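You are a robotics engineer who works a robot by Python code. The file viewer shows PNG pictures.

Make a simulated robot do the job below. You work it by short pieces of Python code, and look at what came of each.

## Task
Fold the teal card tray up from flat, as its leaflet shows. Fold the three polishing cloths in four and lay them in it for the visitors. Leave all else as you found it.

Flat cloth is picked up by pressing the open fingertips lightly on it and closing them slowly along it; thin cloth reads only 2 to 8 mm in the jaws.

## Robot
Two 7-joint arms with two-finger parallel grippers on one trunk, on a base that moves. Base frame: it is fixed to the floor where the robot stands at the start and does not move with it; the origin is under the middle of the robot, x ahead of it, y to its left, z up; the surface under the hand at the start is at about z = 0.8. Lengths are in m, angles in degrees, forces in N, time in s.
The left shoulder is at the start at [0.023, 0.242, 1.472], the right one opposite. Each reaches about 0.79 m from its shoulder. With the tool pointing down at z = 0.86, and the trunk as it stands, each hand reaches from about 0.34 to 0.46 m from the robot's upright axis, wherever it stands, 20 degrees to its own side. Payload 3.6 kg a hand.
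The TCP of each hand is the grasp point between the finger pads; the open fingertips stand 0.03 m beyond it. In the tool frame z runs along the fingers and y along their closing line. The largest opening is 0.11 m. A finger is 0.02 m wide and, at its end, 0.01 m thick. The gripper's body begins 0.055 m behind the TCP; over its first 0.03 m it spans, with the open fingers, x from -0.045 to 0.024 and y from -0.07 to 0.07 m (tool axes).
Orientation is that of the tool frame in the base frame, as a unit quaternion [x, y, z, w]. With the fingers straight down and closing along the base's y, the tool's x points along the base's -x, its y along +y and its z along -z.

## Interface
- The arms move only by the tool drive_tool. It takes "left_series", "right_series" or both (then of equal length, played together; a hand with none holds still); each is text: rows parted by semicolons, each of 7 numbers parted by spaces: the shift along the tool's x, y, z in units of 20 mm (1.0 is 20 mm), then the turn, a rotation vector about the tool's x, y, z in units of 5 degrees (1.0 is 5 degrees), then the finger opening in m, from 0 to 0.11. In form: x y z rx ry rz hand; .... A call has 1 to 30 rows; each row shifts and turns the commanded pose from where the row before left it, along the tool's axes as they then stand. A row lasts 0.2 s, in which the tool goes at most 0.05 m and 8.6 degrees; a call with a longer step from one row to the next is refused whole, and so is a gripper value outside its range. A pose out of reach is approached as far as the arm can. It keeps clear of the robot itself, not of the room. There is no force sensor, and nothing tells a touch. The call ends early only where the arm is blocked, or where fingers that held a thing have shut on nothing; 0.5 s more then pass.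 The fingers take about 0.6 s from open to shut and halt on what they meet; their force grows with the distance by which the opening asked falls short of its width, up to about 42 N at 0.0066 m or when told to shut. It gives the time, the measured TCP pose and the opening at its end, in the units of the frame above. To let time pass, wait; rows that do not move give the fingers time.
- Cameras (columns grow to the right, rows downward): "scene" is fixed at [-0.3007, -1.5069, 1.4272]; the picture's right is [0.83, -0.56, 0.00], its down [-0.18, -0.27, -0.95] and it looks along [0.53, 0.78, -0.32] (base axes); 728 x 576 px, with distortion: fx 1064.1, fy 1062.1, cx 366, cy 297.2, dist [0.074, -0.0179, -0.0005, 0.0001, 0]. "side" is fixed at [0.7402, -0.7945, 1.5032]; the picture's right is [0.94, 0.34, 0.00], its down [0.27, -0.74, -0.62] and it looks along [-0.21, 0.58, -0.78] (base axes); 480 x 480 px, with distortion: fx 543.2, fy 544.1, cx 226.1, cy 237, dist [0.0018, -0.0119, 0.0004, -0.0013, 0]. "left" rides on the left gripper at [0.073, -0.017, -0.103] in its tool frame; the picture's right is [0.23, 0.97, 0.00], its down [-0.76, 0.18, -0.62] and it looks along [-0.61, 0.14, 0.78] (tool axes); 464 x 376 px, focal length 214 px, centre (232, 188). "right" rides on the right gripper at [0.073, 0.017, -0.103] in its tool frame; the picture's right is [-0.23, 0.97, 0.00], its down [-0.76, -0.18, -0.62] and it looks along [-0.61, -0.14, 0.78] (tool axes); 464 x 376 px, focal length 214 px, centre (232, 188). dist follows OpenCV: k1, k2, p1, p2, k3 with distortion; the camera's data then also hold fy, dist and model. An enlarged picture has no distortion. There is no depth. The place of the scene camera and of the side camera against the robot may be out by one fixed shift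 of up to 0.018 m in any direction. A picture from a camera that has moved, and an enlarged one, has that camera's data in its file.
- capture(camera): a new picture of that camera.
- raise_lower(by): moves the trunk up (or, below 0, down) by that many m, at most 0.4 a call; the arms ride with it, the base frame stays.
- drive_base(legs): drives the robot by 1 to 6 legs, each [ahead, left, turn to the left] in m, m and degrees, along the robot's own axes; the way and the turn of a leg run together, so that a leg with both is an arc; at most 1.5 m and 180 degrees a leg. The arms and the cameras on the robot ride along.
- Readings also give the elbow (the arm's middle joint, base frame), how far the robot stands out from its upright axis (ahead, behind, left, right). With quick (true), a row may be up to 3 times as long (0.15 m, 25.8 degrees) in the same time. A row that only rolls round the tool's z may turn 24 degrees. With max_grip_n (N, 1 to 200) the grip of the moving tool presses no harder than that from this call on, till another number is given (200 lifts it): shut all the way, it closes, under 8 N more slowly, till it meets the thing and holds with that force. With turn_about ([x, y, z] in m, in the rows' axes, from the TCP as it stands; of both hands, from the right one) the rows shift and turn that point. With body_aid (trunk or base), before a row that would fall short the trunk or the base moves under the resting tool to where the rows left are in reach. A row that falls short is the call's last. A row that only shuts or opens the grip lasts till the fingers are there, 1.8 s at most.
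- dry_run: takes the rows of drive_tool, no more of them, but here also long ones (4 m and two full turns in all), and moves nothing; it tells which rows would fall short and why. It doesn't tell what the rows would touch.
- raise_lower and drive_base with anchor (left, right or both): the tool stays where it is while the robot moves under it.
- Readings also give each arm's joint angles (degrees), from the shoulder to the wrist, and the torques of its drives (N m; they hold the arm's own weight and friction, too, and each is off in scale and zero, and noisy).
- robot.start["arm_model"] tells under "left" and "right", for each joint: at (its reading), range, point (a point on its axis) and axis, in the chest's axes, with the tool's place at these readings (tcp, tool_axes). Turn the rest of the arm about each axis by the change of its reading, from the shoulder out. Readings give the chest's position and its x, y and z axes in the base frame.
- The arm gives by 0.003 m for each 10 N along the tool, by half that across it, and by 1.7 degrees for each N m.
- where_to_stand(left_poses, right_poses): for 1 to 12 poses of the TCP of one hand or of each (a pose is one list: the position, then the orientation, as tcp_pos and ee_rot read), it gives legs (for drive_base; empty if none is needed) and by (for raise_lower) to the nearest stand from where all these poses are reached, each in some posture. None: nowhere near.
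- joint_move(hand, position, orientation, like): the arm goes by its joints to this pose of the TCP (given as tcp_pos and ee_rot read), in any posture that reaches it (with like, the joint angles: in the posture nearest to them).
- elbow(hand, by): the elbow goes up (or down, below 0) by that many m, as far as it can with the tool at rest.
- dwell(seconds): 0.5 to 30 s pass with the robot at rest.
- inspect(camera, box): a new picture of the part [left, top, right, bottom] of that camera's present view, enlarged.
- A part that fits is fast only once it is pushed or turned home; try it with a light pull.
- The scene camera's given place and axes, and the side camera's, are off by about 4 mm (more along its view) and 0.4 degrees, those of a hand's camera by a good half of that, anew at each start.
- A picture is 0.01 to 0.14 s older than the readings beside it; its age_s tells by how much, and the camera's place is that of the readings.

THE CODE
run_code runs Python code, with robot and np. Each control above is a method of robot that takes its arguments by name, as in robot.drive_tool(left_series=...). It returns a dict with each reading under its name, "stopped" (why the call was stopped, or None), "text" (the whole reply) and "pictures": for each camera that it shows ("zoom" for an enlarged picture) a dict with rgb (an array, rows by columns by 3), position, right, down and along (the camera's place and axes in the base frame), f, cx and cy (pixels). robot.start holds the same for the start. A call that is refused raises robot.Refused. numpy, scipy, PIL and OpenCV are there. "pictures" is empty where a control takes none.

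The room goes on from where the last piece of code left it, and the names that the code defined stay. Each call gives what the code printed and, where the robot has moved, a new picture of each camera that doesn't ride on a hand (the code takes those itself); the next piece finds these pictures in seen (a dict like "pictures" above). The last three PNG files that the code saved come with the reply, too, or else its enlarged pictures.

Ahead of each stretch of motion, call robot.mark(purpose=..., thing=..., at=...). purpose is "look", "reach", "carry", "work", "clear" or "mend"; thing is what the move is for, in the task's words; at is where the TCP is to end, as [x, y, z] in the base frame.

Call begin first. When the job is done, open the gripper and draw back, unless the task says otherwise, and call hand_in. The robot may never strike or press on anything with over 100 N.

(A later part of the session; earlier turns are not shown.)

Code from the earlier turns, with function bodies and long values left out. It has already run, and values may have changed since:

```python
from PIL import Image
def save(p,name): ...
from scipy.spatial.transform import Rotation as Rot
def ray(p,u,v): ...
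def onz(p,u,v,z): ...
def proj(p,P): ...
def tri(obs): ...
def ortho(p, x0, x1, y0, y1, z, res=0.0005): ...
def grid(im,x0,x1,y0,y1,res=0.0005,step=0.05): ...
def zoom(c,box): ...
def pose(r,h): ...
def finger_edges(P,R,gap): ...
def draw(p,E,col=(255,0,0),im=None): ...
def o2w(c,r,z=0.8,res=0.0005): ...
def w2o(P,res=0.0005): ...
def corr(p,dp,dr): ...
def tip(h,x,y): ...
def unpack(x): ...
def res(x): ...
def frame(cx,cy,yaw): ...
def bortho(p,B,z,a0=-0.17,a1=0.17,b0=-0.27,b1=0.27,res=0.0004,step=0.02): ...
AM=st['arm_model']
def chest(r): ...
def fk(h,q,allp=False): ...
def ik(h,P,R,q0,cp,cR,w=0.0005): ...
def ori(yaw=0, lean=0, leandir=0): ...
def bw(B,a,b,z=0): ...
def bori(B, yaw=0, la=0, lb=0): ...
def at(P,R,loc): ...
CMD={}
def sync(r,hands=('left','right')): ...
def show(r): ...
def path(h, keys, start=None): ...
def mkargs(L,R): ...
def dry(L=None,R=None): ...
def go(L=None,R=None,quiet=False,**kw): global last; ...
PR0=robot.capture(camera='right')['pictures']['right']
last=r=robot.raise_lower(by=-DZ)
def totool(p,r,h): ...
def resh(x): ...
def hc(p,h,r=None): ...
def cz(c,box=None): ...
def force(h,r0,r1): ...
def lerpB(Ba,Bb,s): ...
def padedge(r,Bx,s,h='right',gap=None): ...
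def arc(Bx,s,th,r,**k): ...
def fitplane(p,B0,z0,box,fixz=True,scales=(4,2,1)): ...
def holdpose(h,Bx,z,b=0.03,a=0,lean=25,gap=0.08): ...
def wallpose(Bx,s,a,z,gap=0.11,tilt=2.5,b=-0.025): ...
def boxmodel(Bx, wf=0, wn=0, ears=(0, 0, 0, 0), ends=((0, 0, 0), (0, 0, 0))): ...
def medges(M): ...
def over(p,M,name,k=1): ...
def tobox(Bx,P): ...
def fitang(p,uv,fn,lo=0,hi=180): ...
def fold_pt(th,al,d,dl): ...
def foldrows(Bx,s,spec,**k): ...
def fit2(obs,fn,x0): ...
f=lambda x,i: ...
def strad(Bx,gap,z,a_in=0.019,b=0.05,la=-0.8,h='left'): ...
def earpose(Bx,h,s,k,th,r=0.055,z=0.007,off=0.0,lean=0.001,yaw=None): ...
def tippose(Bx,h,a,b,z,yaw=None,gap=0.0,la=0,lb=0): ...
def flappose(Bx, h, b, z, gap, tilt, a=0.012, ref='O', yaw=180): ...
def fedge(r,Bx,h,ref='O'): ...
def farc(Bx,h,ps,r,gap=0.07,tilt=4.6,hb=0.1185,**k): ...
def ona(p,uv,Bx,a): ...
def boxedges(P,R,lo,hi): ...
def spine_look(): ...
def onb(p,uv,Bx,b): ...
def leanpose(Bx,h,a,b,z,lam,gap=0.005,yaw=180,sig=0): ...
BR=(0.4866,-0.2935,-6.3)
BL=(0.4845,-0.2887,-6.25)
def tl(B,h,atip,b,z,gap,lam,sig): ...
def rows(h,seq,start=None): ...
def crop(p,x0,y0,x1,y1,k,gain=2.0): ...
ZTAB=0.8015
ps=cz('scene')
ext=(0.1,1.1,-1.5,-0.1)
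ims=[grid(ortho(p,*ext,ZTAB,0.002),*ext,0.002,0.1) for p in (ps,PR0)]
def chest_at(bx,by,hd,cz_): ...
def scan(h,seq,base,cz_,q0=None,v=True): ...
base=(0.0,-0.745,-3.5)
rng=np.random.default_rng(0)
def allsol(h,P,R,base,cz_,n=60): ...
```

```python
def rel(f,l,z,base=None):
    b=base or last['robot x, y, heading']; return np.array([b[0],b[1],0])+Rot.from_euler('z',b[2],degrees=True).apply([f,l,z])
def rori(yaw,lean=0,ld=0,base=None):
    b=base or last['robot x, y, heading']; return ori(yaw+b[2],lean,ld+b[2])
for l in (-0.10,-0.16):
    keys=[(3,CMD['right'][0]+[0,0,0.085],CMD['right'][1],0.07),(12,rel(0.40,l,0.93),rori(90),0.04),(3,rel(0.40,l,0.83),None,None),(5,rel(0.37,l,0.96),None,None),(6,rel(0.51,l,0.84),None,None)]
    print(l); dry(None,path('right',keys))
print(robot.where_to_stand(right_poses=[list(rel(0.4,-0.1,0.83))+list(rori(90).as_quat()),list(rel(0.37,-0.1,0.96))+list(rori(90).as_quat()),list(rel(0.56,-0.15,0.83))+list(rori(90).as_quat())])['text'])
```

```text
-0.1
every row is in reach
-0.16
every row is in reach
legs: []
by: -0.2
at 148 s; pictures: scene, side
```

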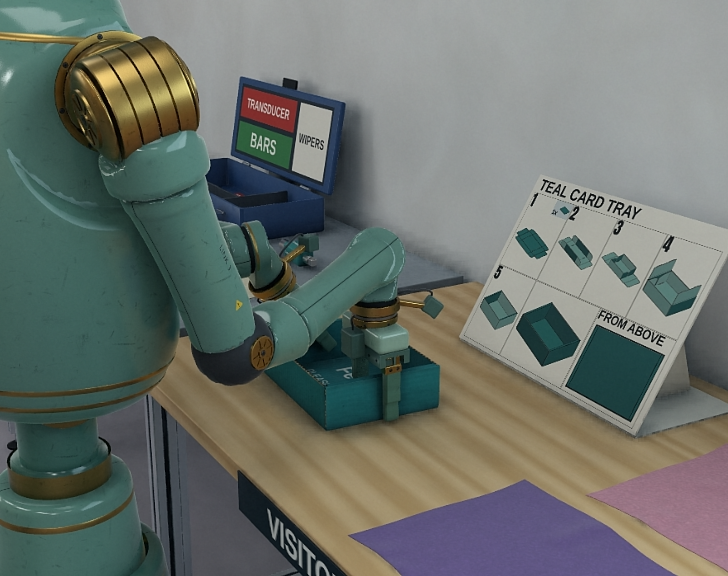

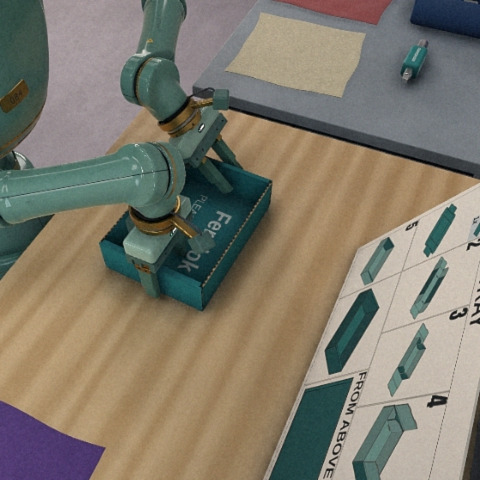

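```python
BASE1=(0.012,-0.735,-3.5)
pl=leanpose(BL,'left',0.002,0.113,0.085,24,0.036,sig=2); pl2=leanpose(BL,'left',-0.004,0.111,0.118,10,0.04,sig=0)
SL=path('left',[(2,*pl),(2,*pl2),(12,rel(0.39,0.085,0.955),rori(-90),0.04)])
Pr,Rr,_=CMD['right']
SR=path('right',[(2,Pr+[0,-0.004,0.03],Rr,0.075),(2,Pr+[-0.002,-0.009,0.085],bori(BR,180),0.07),(12,rel(0.39,-0.125,0.955),rori(90),0.04)])
dry(SL,SR)
```

```text
every row is in reach
at 148 s; pictures: scene, side
```

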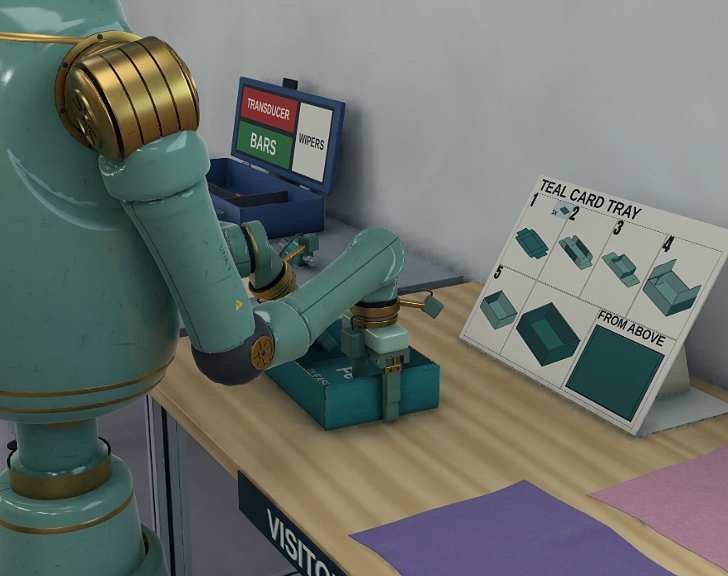

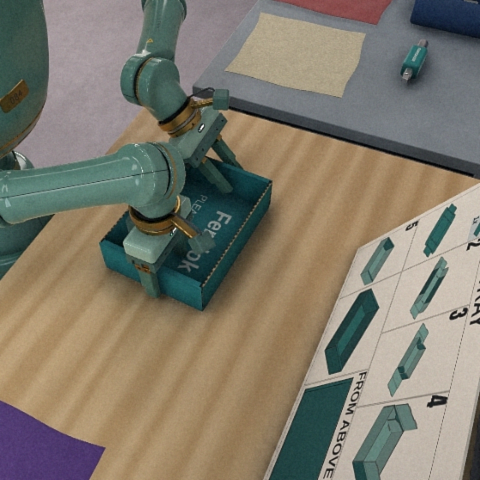

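```python
robot.mark(purpose='clear',thing='teal card tray',at=list(SL[-1][0]))
r=go(SL,SR)
save(cz('side',[80,130,290,340]),'a.png'); save(cz('left'),'b.png'); save(cz('right'),'c.png')
```

```text
t 151.4 stopped None base [0.0591, -0.2703, -3.7] chest z 1.2824
left [ 0.4527 -0.2111  0.9529] err mm [-1.1 -0.5 -2.1] deg [ 0.4 -0.9  0.1] gap 0.0409 q [52.5, 24.3, -67.0, 108.7, 100.8, -130.2, 29.2] tq [12.25, -0.09, 6.62, 3.38, 0.09, -0.03, 0.06]
right [ 0.4413 -0.4194  0.9535] err mm [ 1.1  0.8 -1.5] deg [-0.2  0.4 -0.1] gap 0.0396 q [34.1, 19.1, -41.9, 111.2, 143.5, 164.1, 68.8] tq [11.37, -0.5, 4.12, 4.51, -0.02, 0.17, 0.02]
at 151 s; pictures: scene, side, a.png, b.png, c.png
```

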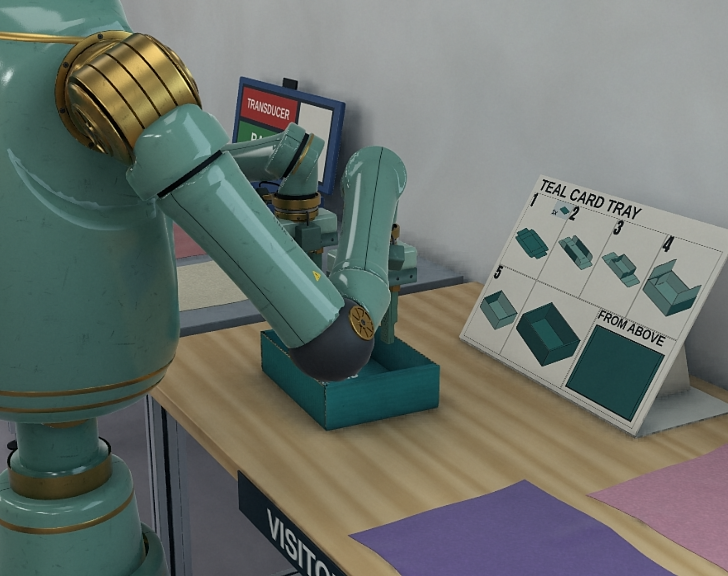

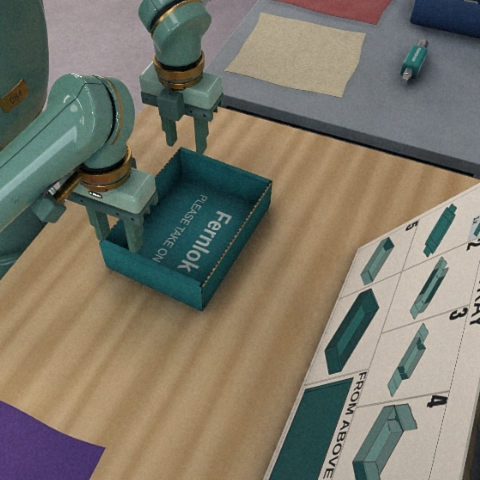

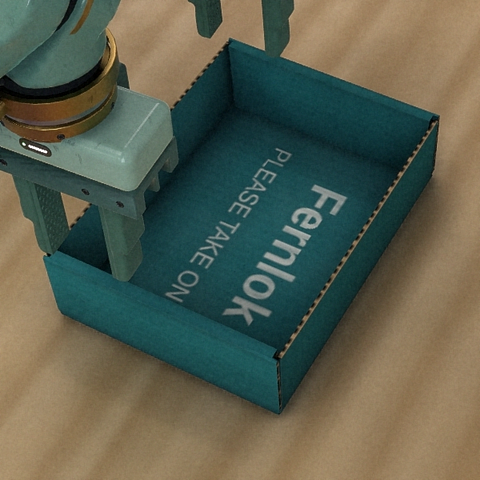

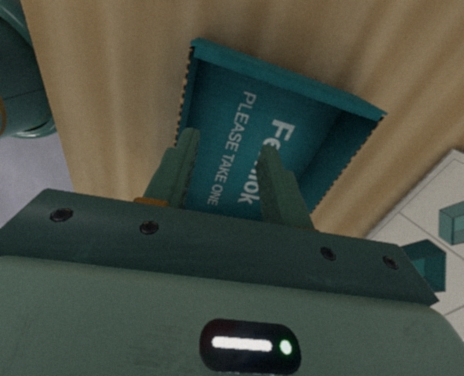

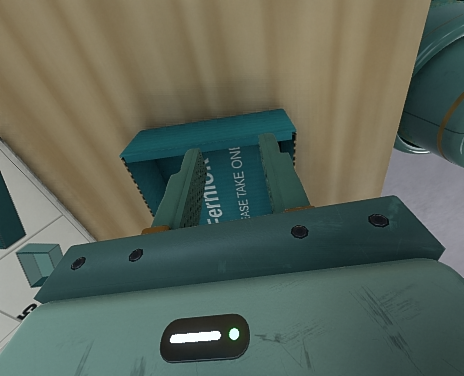

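```python
PT_L=cz('left'); PT_R=cz('right'); PT_S=cz('side',[80,130,290,340])
robot.mark(purpose='reach',thing='purple polishing cloth',at=list(rel(0.39,0.085,0.995,BASE1)))
last=r=robot.raise_lower(by=0.04); sync(r); show(r)
def leg_to(B):
    b=last['robot x, y, heading']; d=Rot.from_euler('z',-b[2],degrees=True).apply([B[0]-b[0],B[1]-b[1],0]); return [float(d[0]),float(d[1]),float(B[2]-b[2])]
lg=leg_to((BASE1[0],BASE1[1],-3.7)); print(lg)
last=r=robot.drive_base(legs=[lg]); sync(r); show(r)
pl=cz('left'); pr=cz('right'); save(pl,'b.png'); save(pr,'c.png')
ext=(0.15,0.9,-1.3,-0.5)
Image.fromarray(np.hstack([grid(ortho(p,*ext,ZTAB,0.0012),*ext,0.0012,0.1) for p in (pl,pr)])).save('a.png')
```

```text
t 152.5 stopped None base [0.0591, -0.2703, -3.7] chest z 1.3216
left [ 0.453  -0.2111  0.9913] err mm [0. 0. 0.] deg [0. 0. 0.] gap 0.0409 q [71.9, 27.5, -90.8, 106.9, 100.5, -103.6, 22.6] tq [14.4, 0.26, 7.62, 2.16, 0.1, -0.17, 0.08]
right [ 0.4415 -0.4195  0.9929] err mm [0. 0. 0.] deg [0. 0. 0.] gap 0.0396 q [33.2, 18.1, -41.0, 109.5, 142.3, 164.5, 66.7] tq [11.51, -0.04, 3.5, 5.06, 0.04, 0.15, 0.09]
[-0.017013661975470058, -0.4667708595297959, 0.0]
t 156.1 stopped None base [0.0138, -0.7259, -3.6] chest z 1.3216
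left [ 0.4068 -0.6714  0.9926] err mm [0. 0. 0.] deg [0. 0. 0.] gap 0.0409 q [71.9, 27.5, -90.7, 107.0, 100.6, -103.7, 22.6] tq [13.65, -0.1, 7.34, 1.98, 0.02, -0.09, 0.09]
right [ 0.3956 -0.8797  0.9933] err mm [0. 0. 0.] deg [0. 0. 0.] gap 0.0396 q [33.3, 18.1, -41.0, 109.5, 142.3, 164.6, 66.7] tq [11.29, -0.34, 4.24, 4.73, -0.06, 0.02, 0.08]
at 156 s; pictures: scene, side, b.png, c.png, a.png
```

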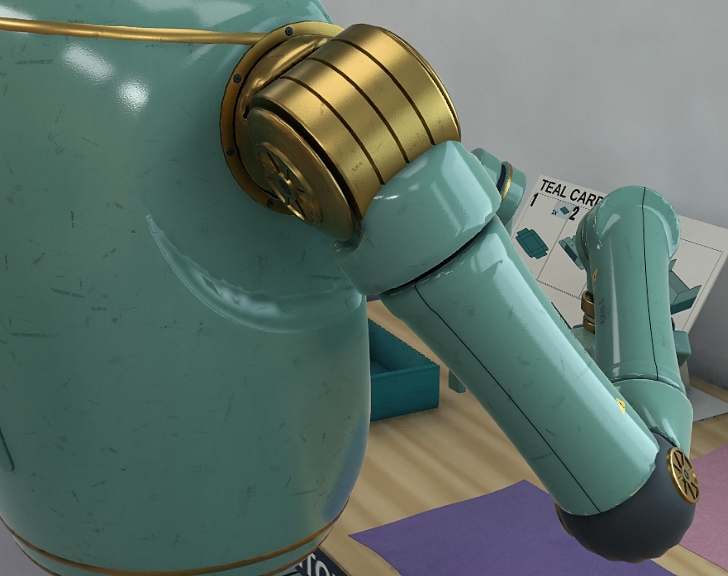

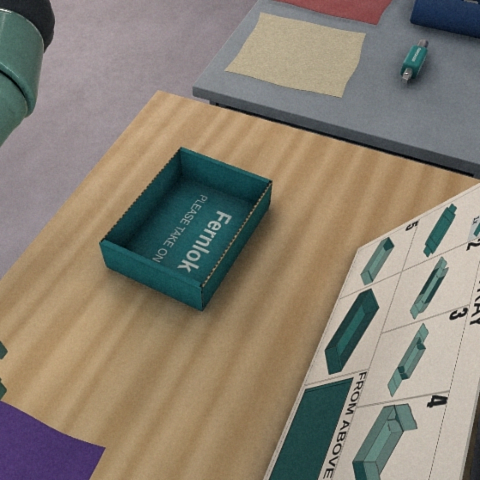

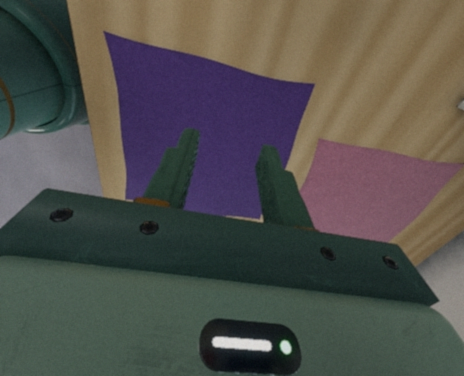

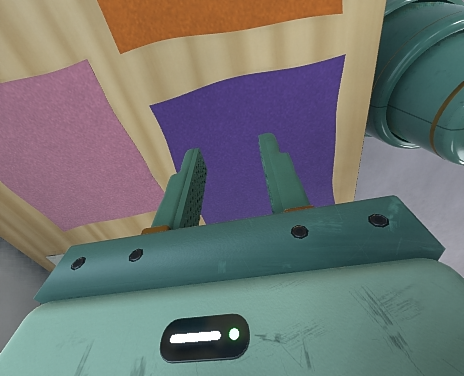

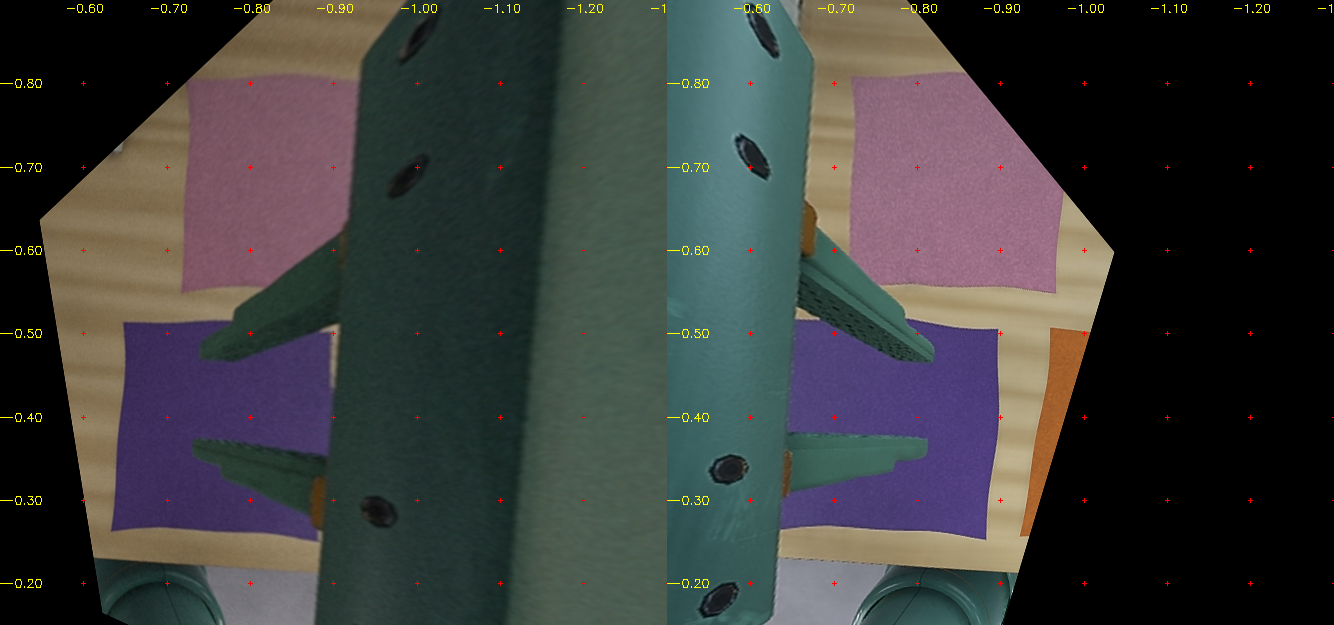

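```python
ZK=ZTAB+0.001
for n,p,uv in (('NL',pl,(104,31)),('FL',pl,(314.5,84)),('NR',pr,(345.5,54)),('FR',pr,(149,105)),('pinkNL',pl,(318.5,138)),('pinkNR',pr,(87,59)),('orNL',pr,(342,13)),('orFL',pr,(120,54))):
    print(n,np.round(onz(p,*uv,ZK),4))
ext=(0.22,0.58,-0.94,-0.60)
Image.fromarray(np.hstack([grid(ortho(p,*ext,ZK,0.0005),*ext,0.0005,0.05) for p in (pl,pr)])).save('a.png')
PL1,PR1=pl,pr
```

```text
NL [ 0.2643 -0.6327  0.8025]
FL [ 0.5138 -0.6478  0.8025]
NR [ 0.2526 -0.8823  0.8025]
FR [ 0.5048 -0.8971  0.8025]
pinkNL [ 0.5487 -0.7167  0.8025]
pinkNR [ 0.5476 -0.9657  0.8025]
orNL [ 0.2573 -0.9229  0.8025]
orFL [ 0.5071 -0.9588  0.8025]
at 156 s; pictures: a.png
```

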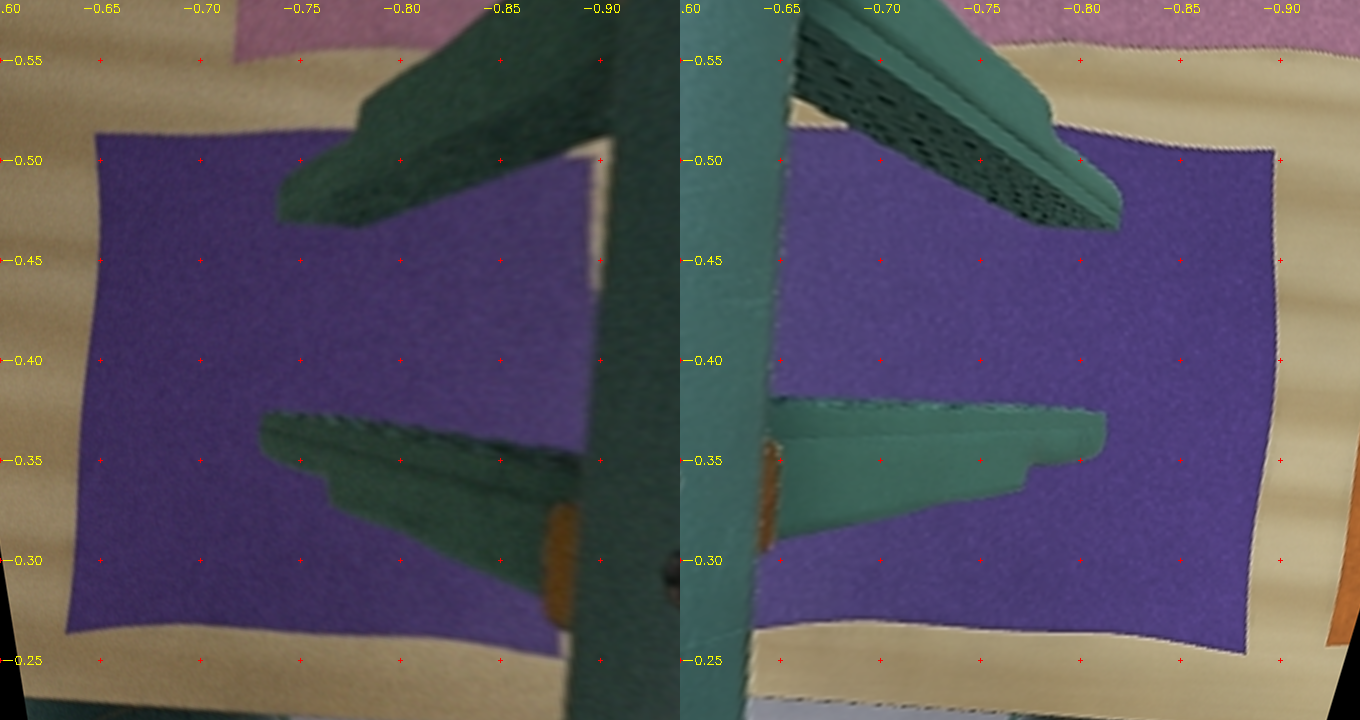

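```python
YW=-3.0
gl=np.array([0.3905,-0.678,0.8318]); gr=np.array([0.3815,-0.858,0.8312])
Rl=ori(-90+YW); Rr=ori(90+YW)
SL=path('left',[(5,gl+[0,0,0.012],Rl,0.04),(2,gl,Rl,0.04)])
SR=path('right',[(5,gr+[0,0,0.012],Rr,0.04),(2,gr,Rr,0.04)])
t=robot.dry_run(**mkargs(SL,SR))['text']; print(t)
robot.mark(purpose='reach',thing='purple polishing cloth',at=list(gl))
r=go(SL,SR,max_grip_n=200)
pl=cz('left'); pr=cz('right'); save(pl,'b.png'); save(pr,'c.png')
save(cz('scene',[340,380,728,576]),'a.png')
```

```text
every row is in reach
t 158.0 stopped None base [0.0139, -0.7256, -3.6] chest z 1.3219
left [ 0.3909 -0.6779  0.833 ] err mm [0.4 0.1 1.2] deg [ 0.2 -0.2  0. ] gap 0.038 q [53.6, 20.8, -93.5, 86.8, 77.4, -86.0, 8.9] tq [11.35, -0.39, 5.01, 2.9, 0.08, 0.04, 0.12]
right [ 0.3817 -0.8568  0.8326] err mm [0.2 1.2 1.4] deg [-0.2  0.  -0.2] gap 0.0396 q [11.4, -1.0, -24.7, 89.0, 141.7, 119.9, 73.6] tq [7.16, -2.97, 0.44, 5.62, -0.06, -0.03, 0.09]
at 158 s; pictures: scene, side, b.png, c.png, a.png
```

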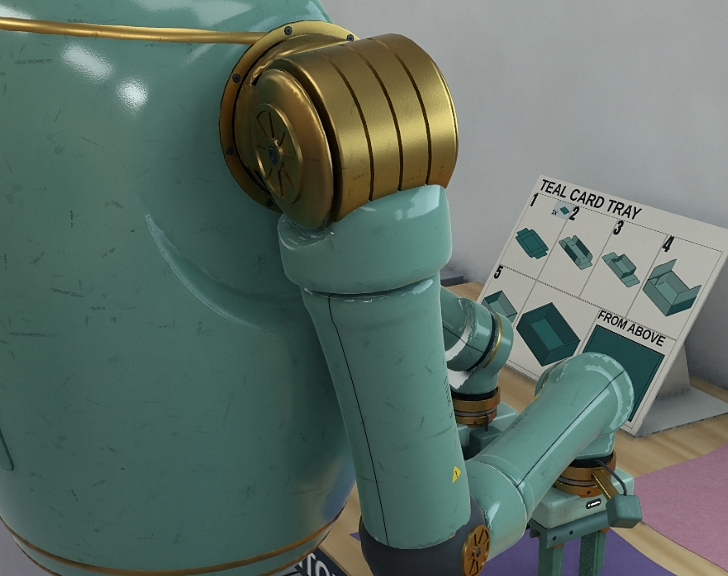

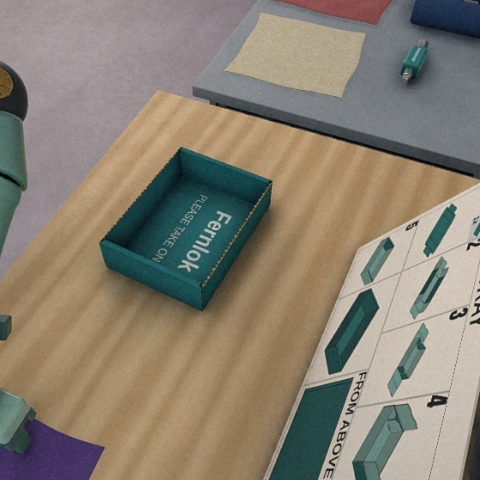

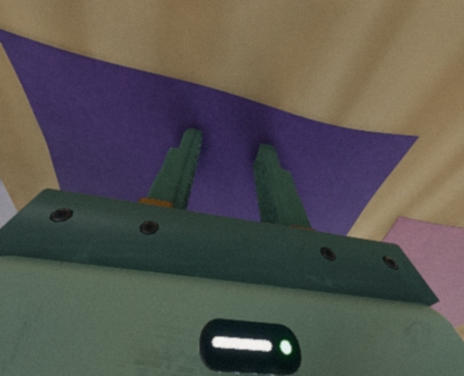

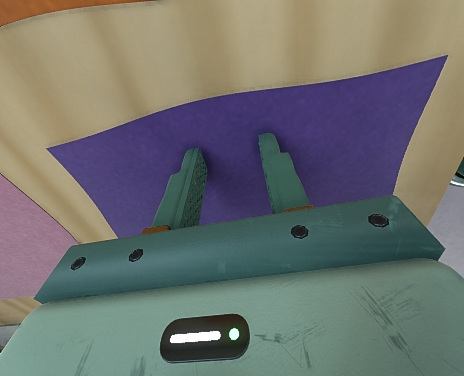

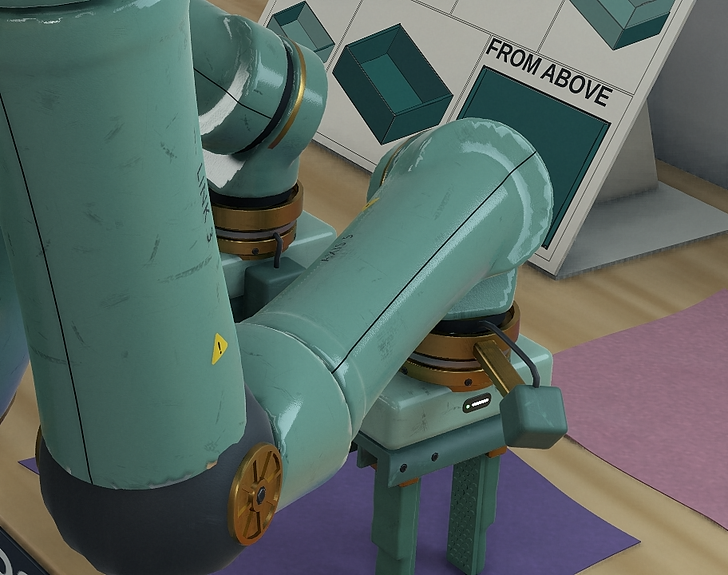

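```python
gs=[0.033,0.026,0.019,0.012,0.005,0.0,0.0]
SL=[(gl,Rl,g) for g in gs]; SR=[(gr,Rr,g) for g in gs]
robot.mark(purpose='work',thing='purple polishing cloth, pinch',at=list(gl))
r=go(SL,SR)
pl=cz('left'); pr=cz('right')
Image.fromarray(np.hstack([pl['rgb'],pr['rgb']])).resize((1856,752),Image.LANCZOS).save('b.png')
save(cz('scene',[500,440,728,576]),'a.png')
ext=(0.22,0.58,-0.94,-0.60)
Image.fromarray(np.hstack([grid(ortho(p,*ext,ZK,0.0007),*ext,0.0007,0.05) for p in (pl,pr)])).save('c.png')
```

```text
t 160.8 stopped None base [0.0139, -0.7257, -3.6] chest z 1.3218
left [ 0.3905 -0.6777  0.833 ] err mm [0.  0.3 1.2] deg [ 0.1 -0.2 -0.1] gap 0.0018 q [53.6, 21.0, -93.6, 87.1, 77.1, -85.9, 9.0] tq [11.09, -0.17, 5.0, 2.6, 0.16, -0.09, 0.1]
right [ 0.3814 -0.8573  0.8326] err mm [-0.1  0.7  1.4] deg [ 0.2 -0.2 -0.3] gap 0.0019 q [11.1, -1.0, -24.3, 89.4, 141.9, 119.5, 73.6] tq [7.34, -2.46, 0.43, 5.14, -0.21, 0.03, 0.06]
at 161 s; pictures: scene, side, b.png, a.png, c.png
```

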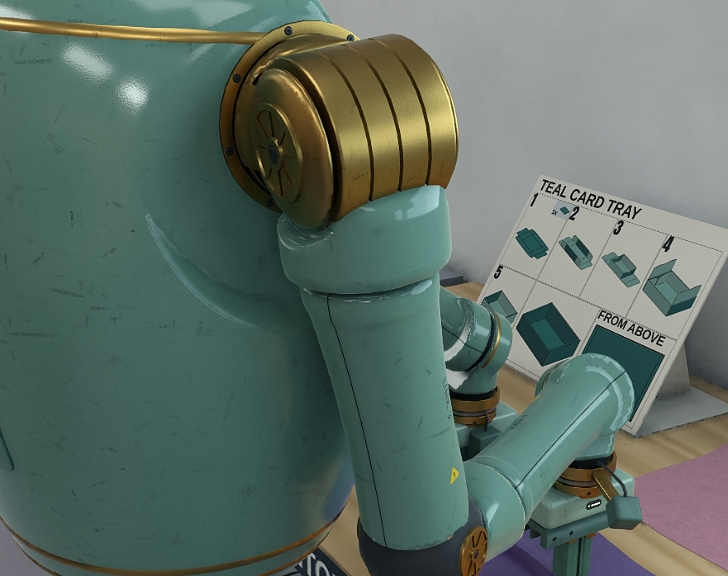

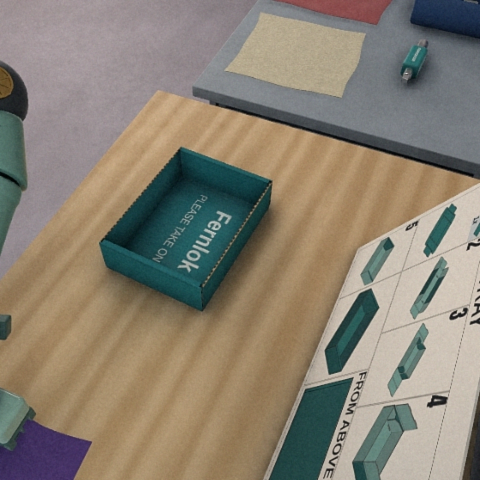

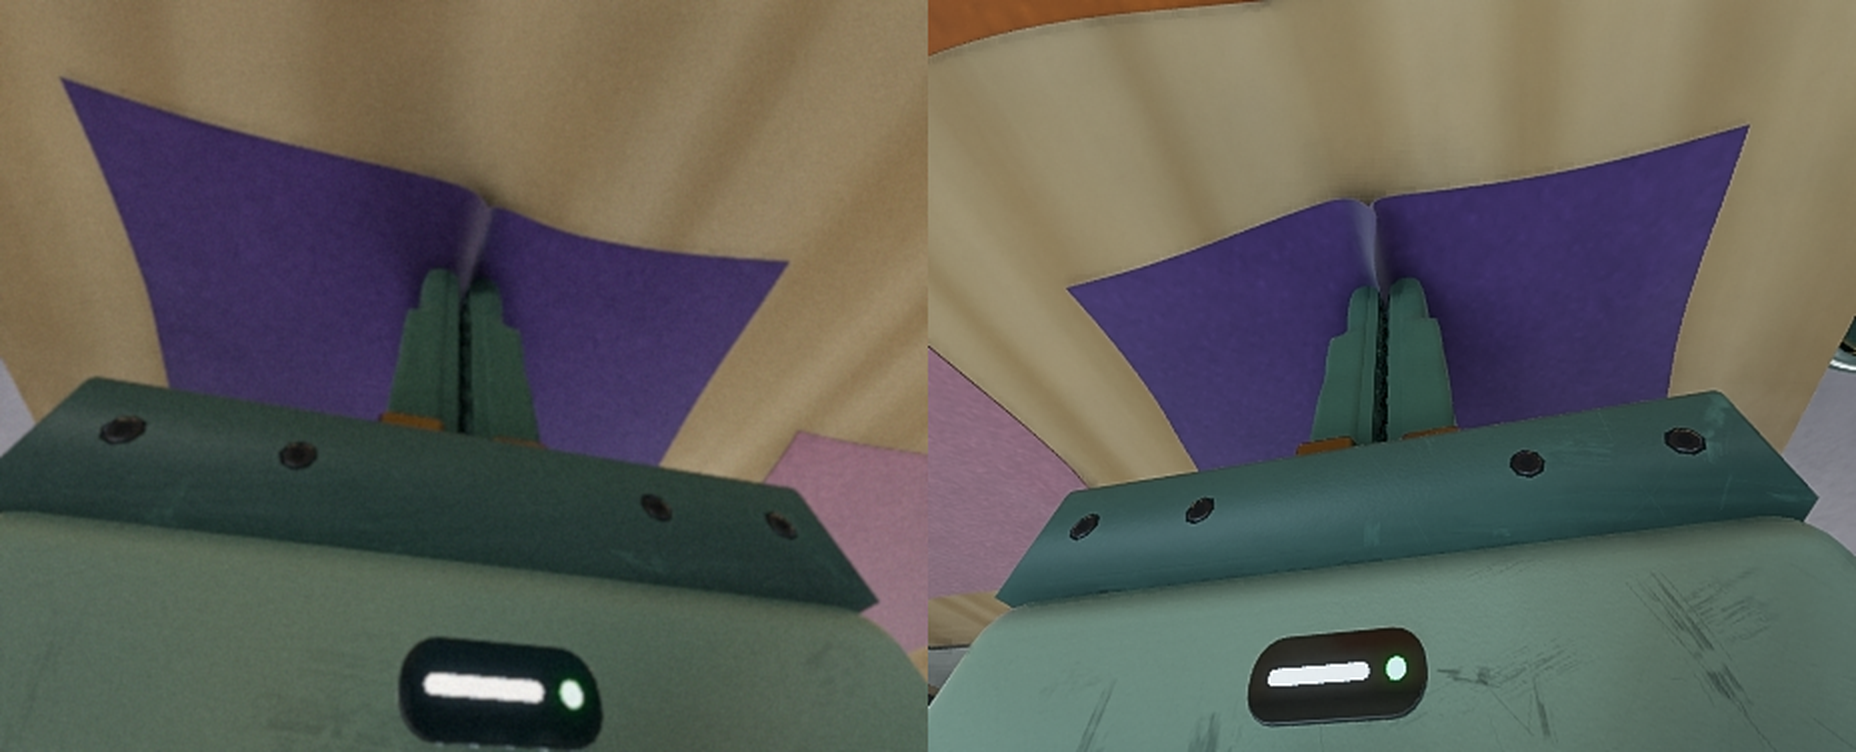

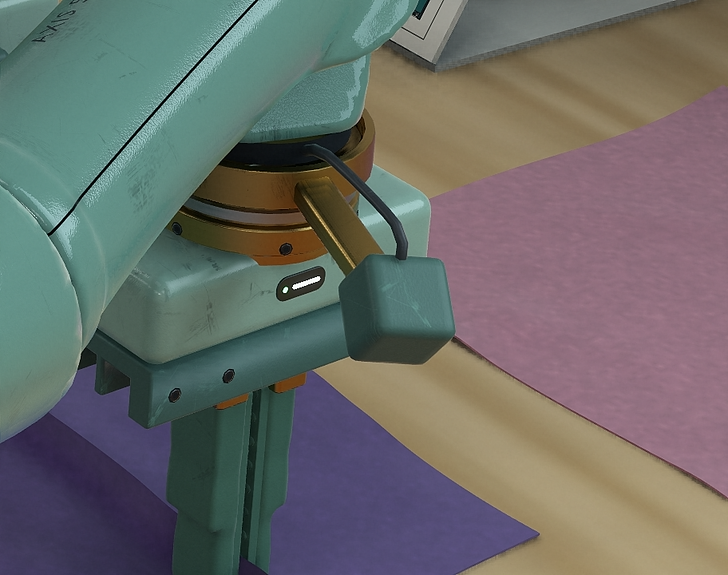

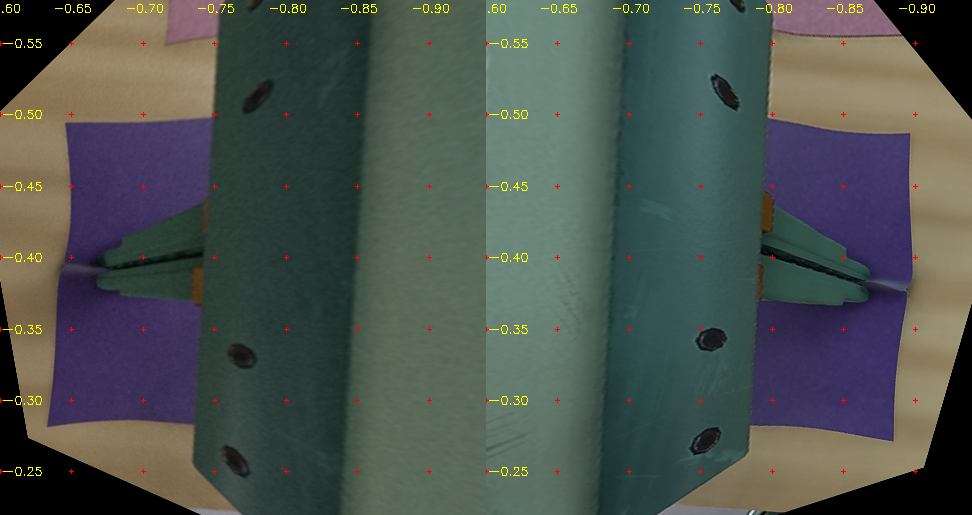

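```python
ex=Rot.from_euler('z',YW,degrees=True).apply([1,0,0])
def both(keys,gl,gr,yw):
    # keys: (rows, dx along the cloth, tip height above table, lean forward, gap)
    ex=Rot.from_euler('z',yw,degrees=True).apply([1,0,0]); out=[]
    for h,g0,y0 in (('left',gl,-90),('right',gr,90)):
        ks=[]
        for n,dx,H,ln,g in keys:
            R=ori(y0+yw,ln,yw); T=np.array([g0[0],g0[1],ZTAB+H+0.0015])+ex*dx
            ks.append((n,at(T,R,[0,0,0.03]),R,g))
        out.append(path(h,ks))
    return out
K1=[(2,-0.004,0.03,0,0),(3,-0.03,0.10,0,0),(2,-0.04,0.121,0,0)]
K2=[(1,-0.032,0.108,0,0),(1,-0.015,0.096,2,0),(2,0.022,0.068,7,0),(2,0.057,0.036,12,0),(2,0.082,0.012,16,0),(1,0.088,0.007,16,0)]
SL,SR=both(K1+K2,gl,gr,YW); dry(SL,SR)
SL,SR=both(K1,gl,gr,YW)
robot.mark(purpose='work',thing='purple polishing cloth, first fold',at=list(SL[-1][0]))
r=go(SL,SR)
pl=cz('left'); pr=cz('right')
Image.fromarray(np.hstack([pl['rgb'],pr['rgb']])).resize((1856,752),Image.LANCZOS).save('b.png')
save(cz('scene',[340,380,728,576]),'a.png')
```

```text
every row is in reach
t 162.6 stopped None base [0.0139, -0.7257, -3.6] chest z 1.3216
left [ 0.3502 -0.6754  0.9544] err mm [-0.4  0.5  0.4] deg [ 0.2 -0.1 -0.1] gap 0.0018 q [65.6, 27.4, -94.2, 113.4, 92.7, -102.5, 30.8] tq [12.74, -0.22, 6.58, 2.28, 0.13, -0.19, 0.05]
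right [ 0.3415 -0.8548  0.9546] err mm [-0.1  1.1  0.6] deg [ 0.2 -0.   0.2] gap 0.0019 q [20.7, 14.8, -41.2, 115.9, 133.7, 161.5, 67.8] tq [8.87, -0.72, 2.77, 5.15, -0.04, 0.12, 0.05]
at 164 s; pictures: scene, side, b.png, a.png
```

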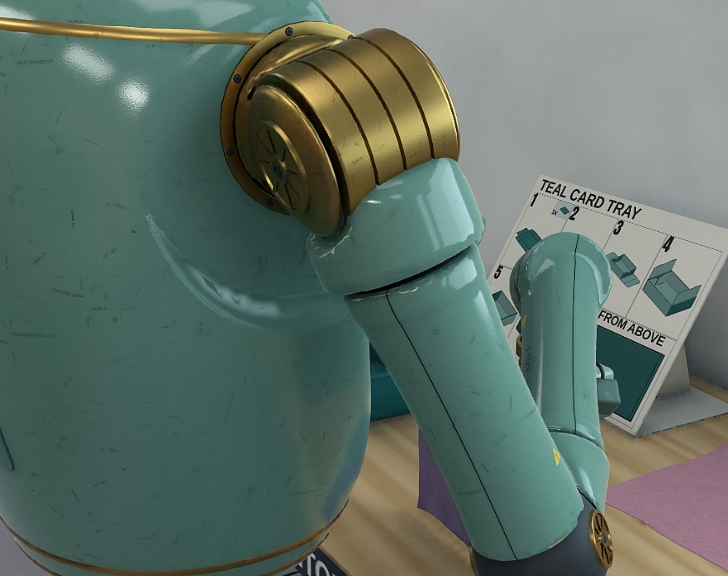

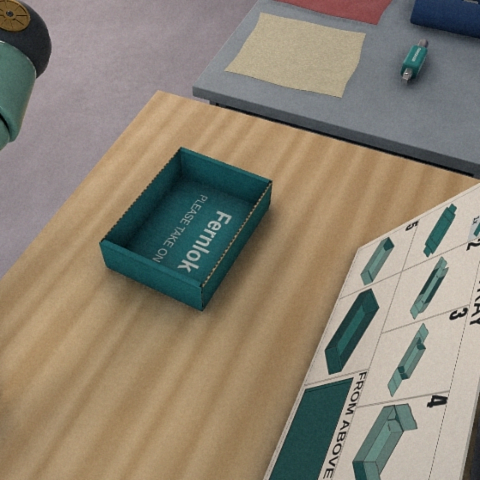

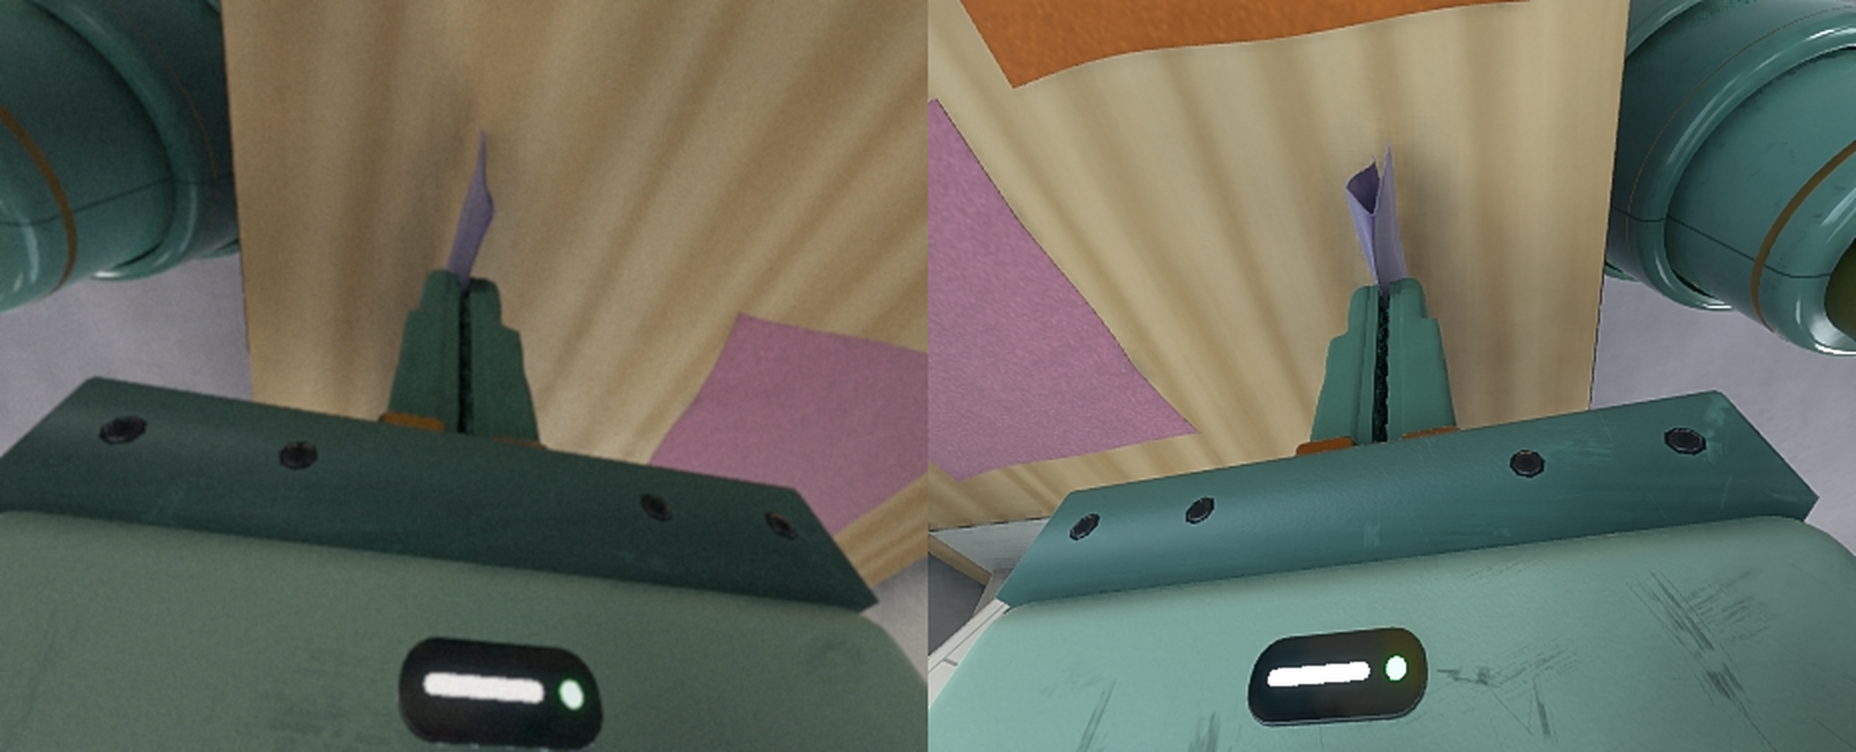

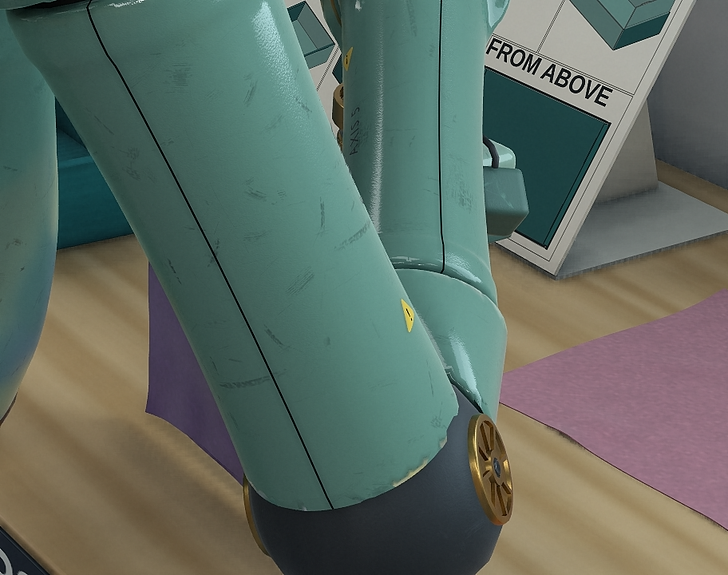

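```python
SL,SR=both(K2,gl,gr,YW)
robot.mark(purpose='work',thing='purple polishing cloth, first fold',at=list(SL[-1][0]))
r=go(SL,SR)
pl=cz('left'); pr=cz('right')
Image.fromarray(np.hstack([pl['rgb'],pr['rgb']])).resize((1856,752),Image.LANCZOS).save('b.png')
ext=(0.30,0.58,-0.94,-0.60)
Image.fromarray(np.hstack([grid(ortho(p,*ext,ZK,0.0006),*ext,0.0006,0.05) for p in (pl,pr)])).save('c.png')
```

```text
t 166.6 stopped None base [0.0139, -0.7257, -3.6] chest z 1.3213
left [ 0.4868 -0.6824  0.8394] err mm [0.2 0.6 0.6] deg [-0.1 -0.1 -0. ] gap 0.0018 q [59.2, 1.3, -83.5, 36.7, 103.0, -94.6, -25.1] tq [16.12, -0.98, 4.01, 1.5, 0.02, -0.46, 0.05]
right [ 0.4771 -0.8619  0.8399] err mm [-0.5  1.1  1.1] deg [-0.   0.   0.1] gap 0.0019 q [41.9, -10.0, -13.3, 40.6, 145.2, 118.0, 65.8] tq [14.94, -2.34, 0.22, 5.27, -0.31, 0.22, 0.04]
at 167 s; pictures: scene, side, b.png, c.png
```

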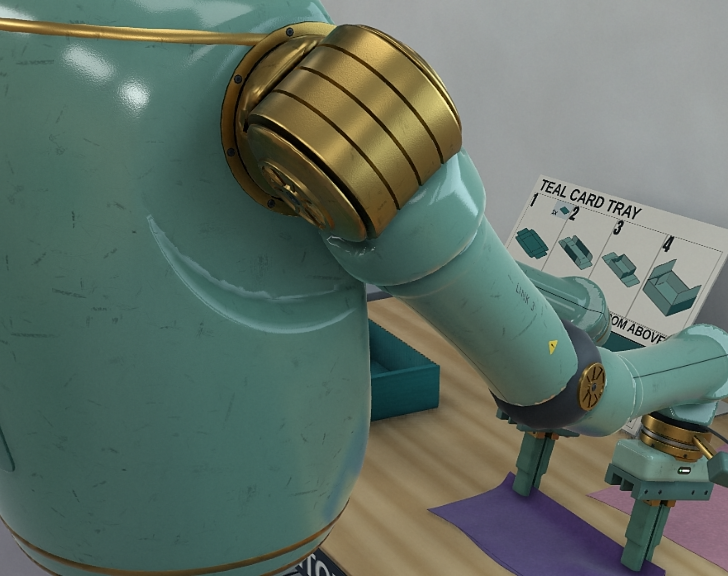

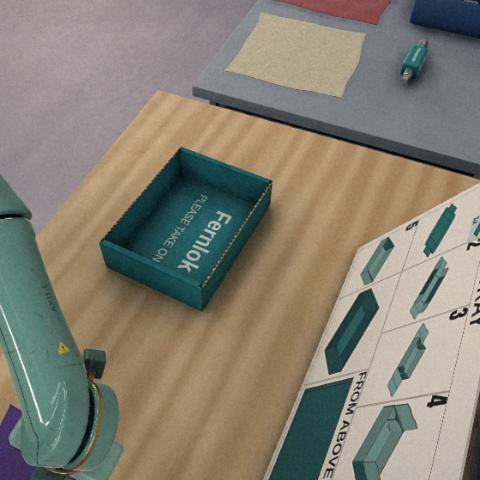

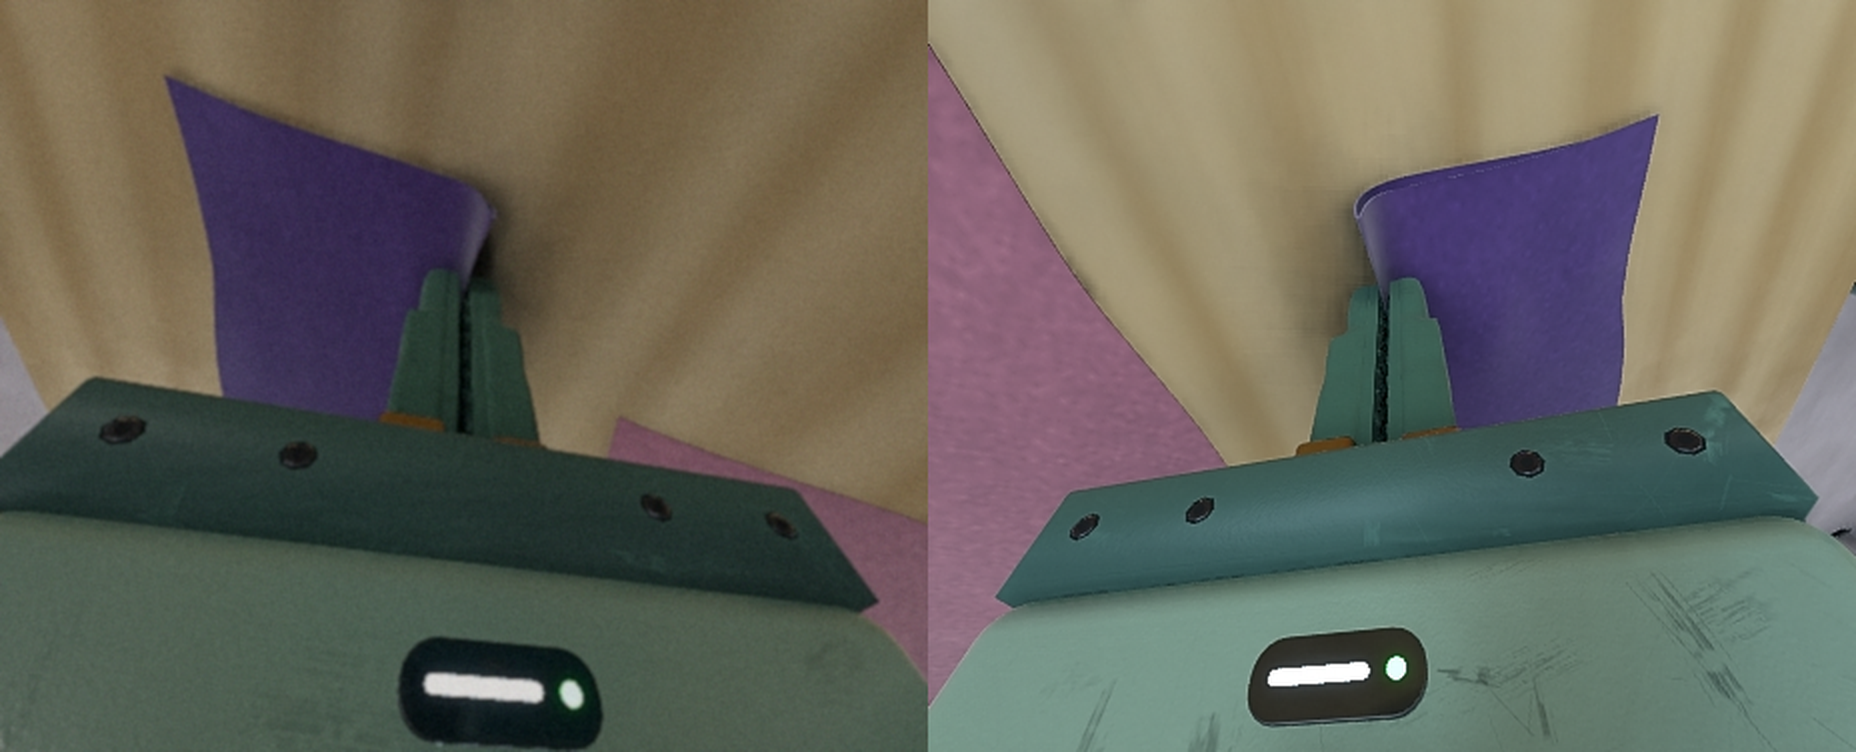

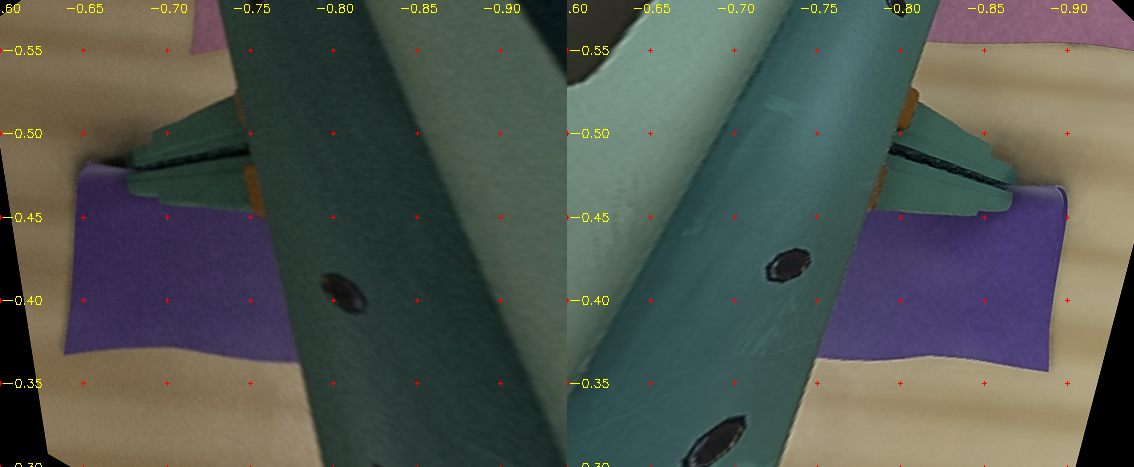

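```python
K3=[(1,0.092,0.010,14,0.014),(1,0.102,0.013,10,0.028),(1,0.112,0.024,5,0.04),(1,0.108,0.052,0,0.045)]
SL,SR=both(K3,gl,gr,YW)
SL+=path('left',[(11,[0.432,-0.768,0.90],ori(-180+YW),0.05)],start=SL[-1])
SR+=path('right',[(6,[0.47,-0.96,0.925],ori(90+YW),0.04)],start=SR[-1])
dry(SL,SR)
robot.mark(purpose='reach',thing='purple polishing cloth, second fold',at=list(SL[-1][0]))
r=go(SL,SR)
pl=cz('left'); pr=cz('right')
Image.fromarray(np.hstack([pl['rgb'],pr['rgb']])).resize((1856,752),Image.LANCZOS).save('b.png')
ext=(0.30,0.58,-0.94,-0.60)
Image.fromarray(np.hstack([grid(ortho(p,*ext,ZK+0.001,0.0006),*ext,0.0006,0.05) for p in (pl,pr)])).save('c.png')
save(cz('scene',[400,400,728,576]),'a.png')
```

```text
every row is in reach
t 170.0 stopped None base [0.0139, -0.7257, -3.6] chest z 1.3219
left [ 0.4317 -0.7684  0.9015] err mm [-0.3 -0.4  1.5] deg [ 0.2  0.1 -0.3] gap 0.0508 q [63.1, 6.1, -91.7, 75.4, 90.1, -94.0, -78.9] tq [15.0, -2.42, 6.67, 2.64, 0.03, -0.07, 0.07]
right [ 0.4687 -0.9596  0.9258] err mm [-1.3  0.4  0.8] deg [-0.  -0.2  0. ] gap 0.0389 q [27.9, 8.2, -17.1, 87.2, 141.9, 138.9, 53.6] tq [12.37, -0.43, 1.93, 6.04, -0.06, 0.05, 0.12]
at 170 s; pictures: scene, side, b.png, c.png, a.png
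```

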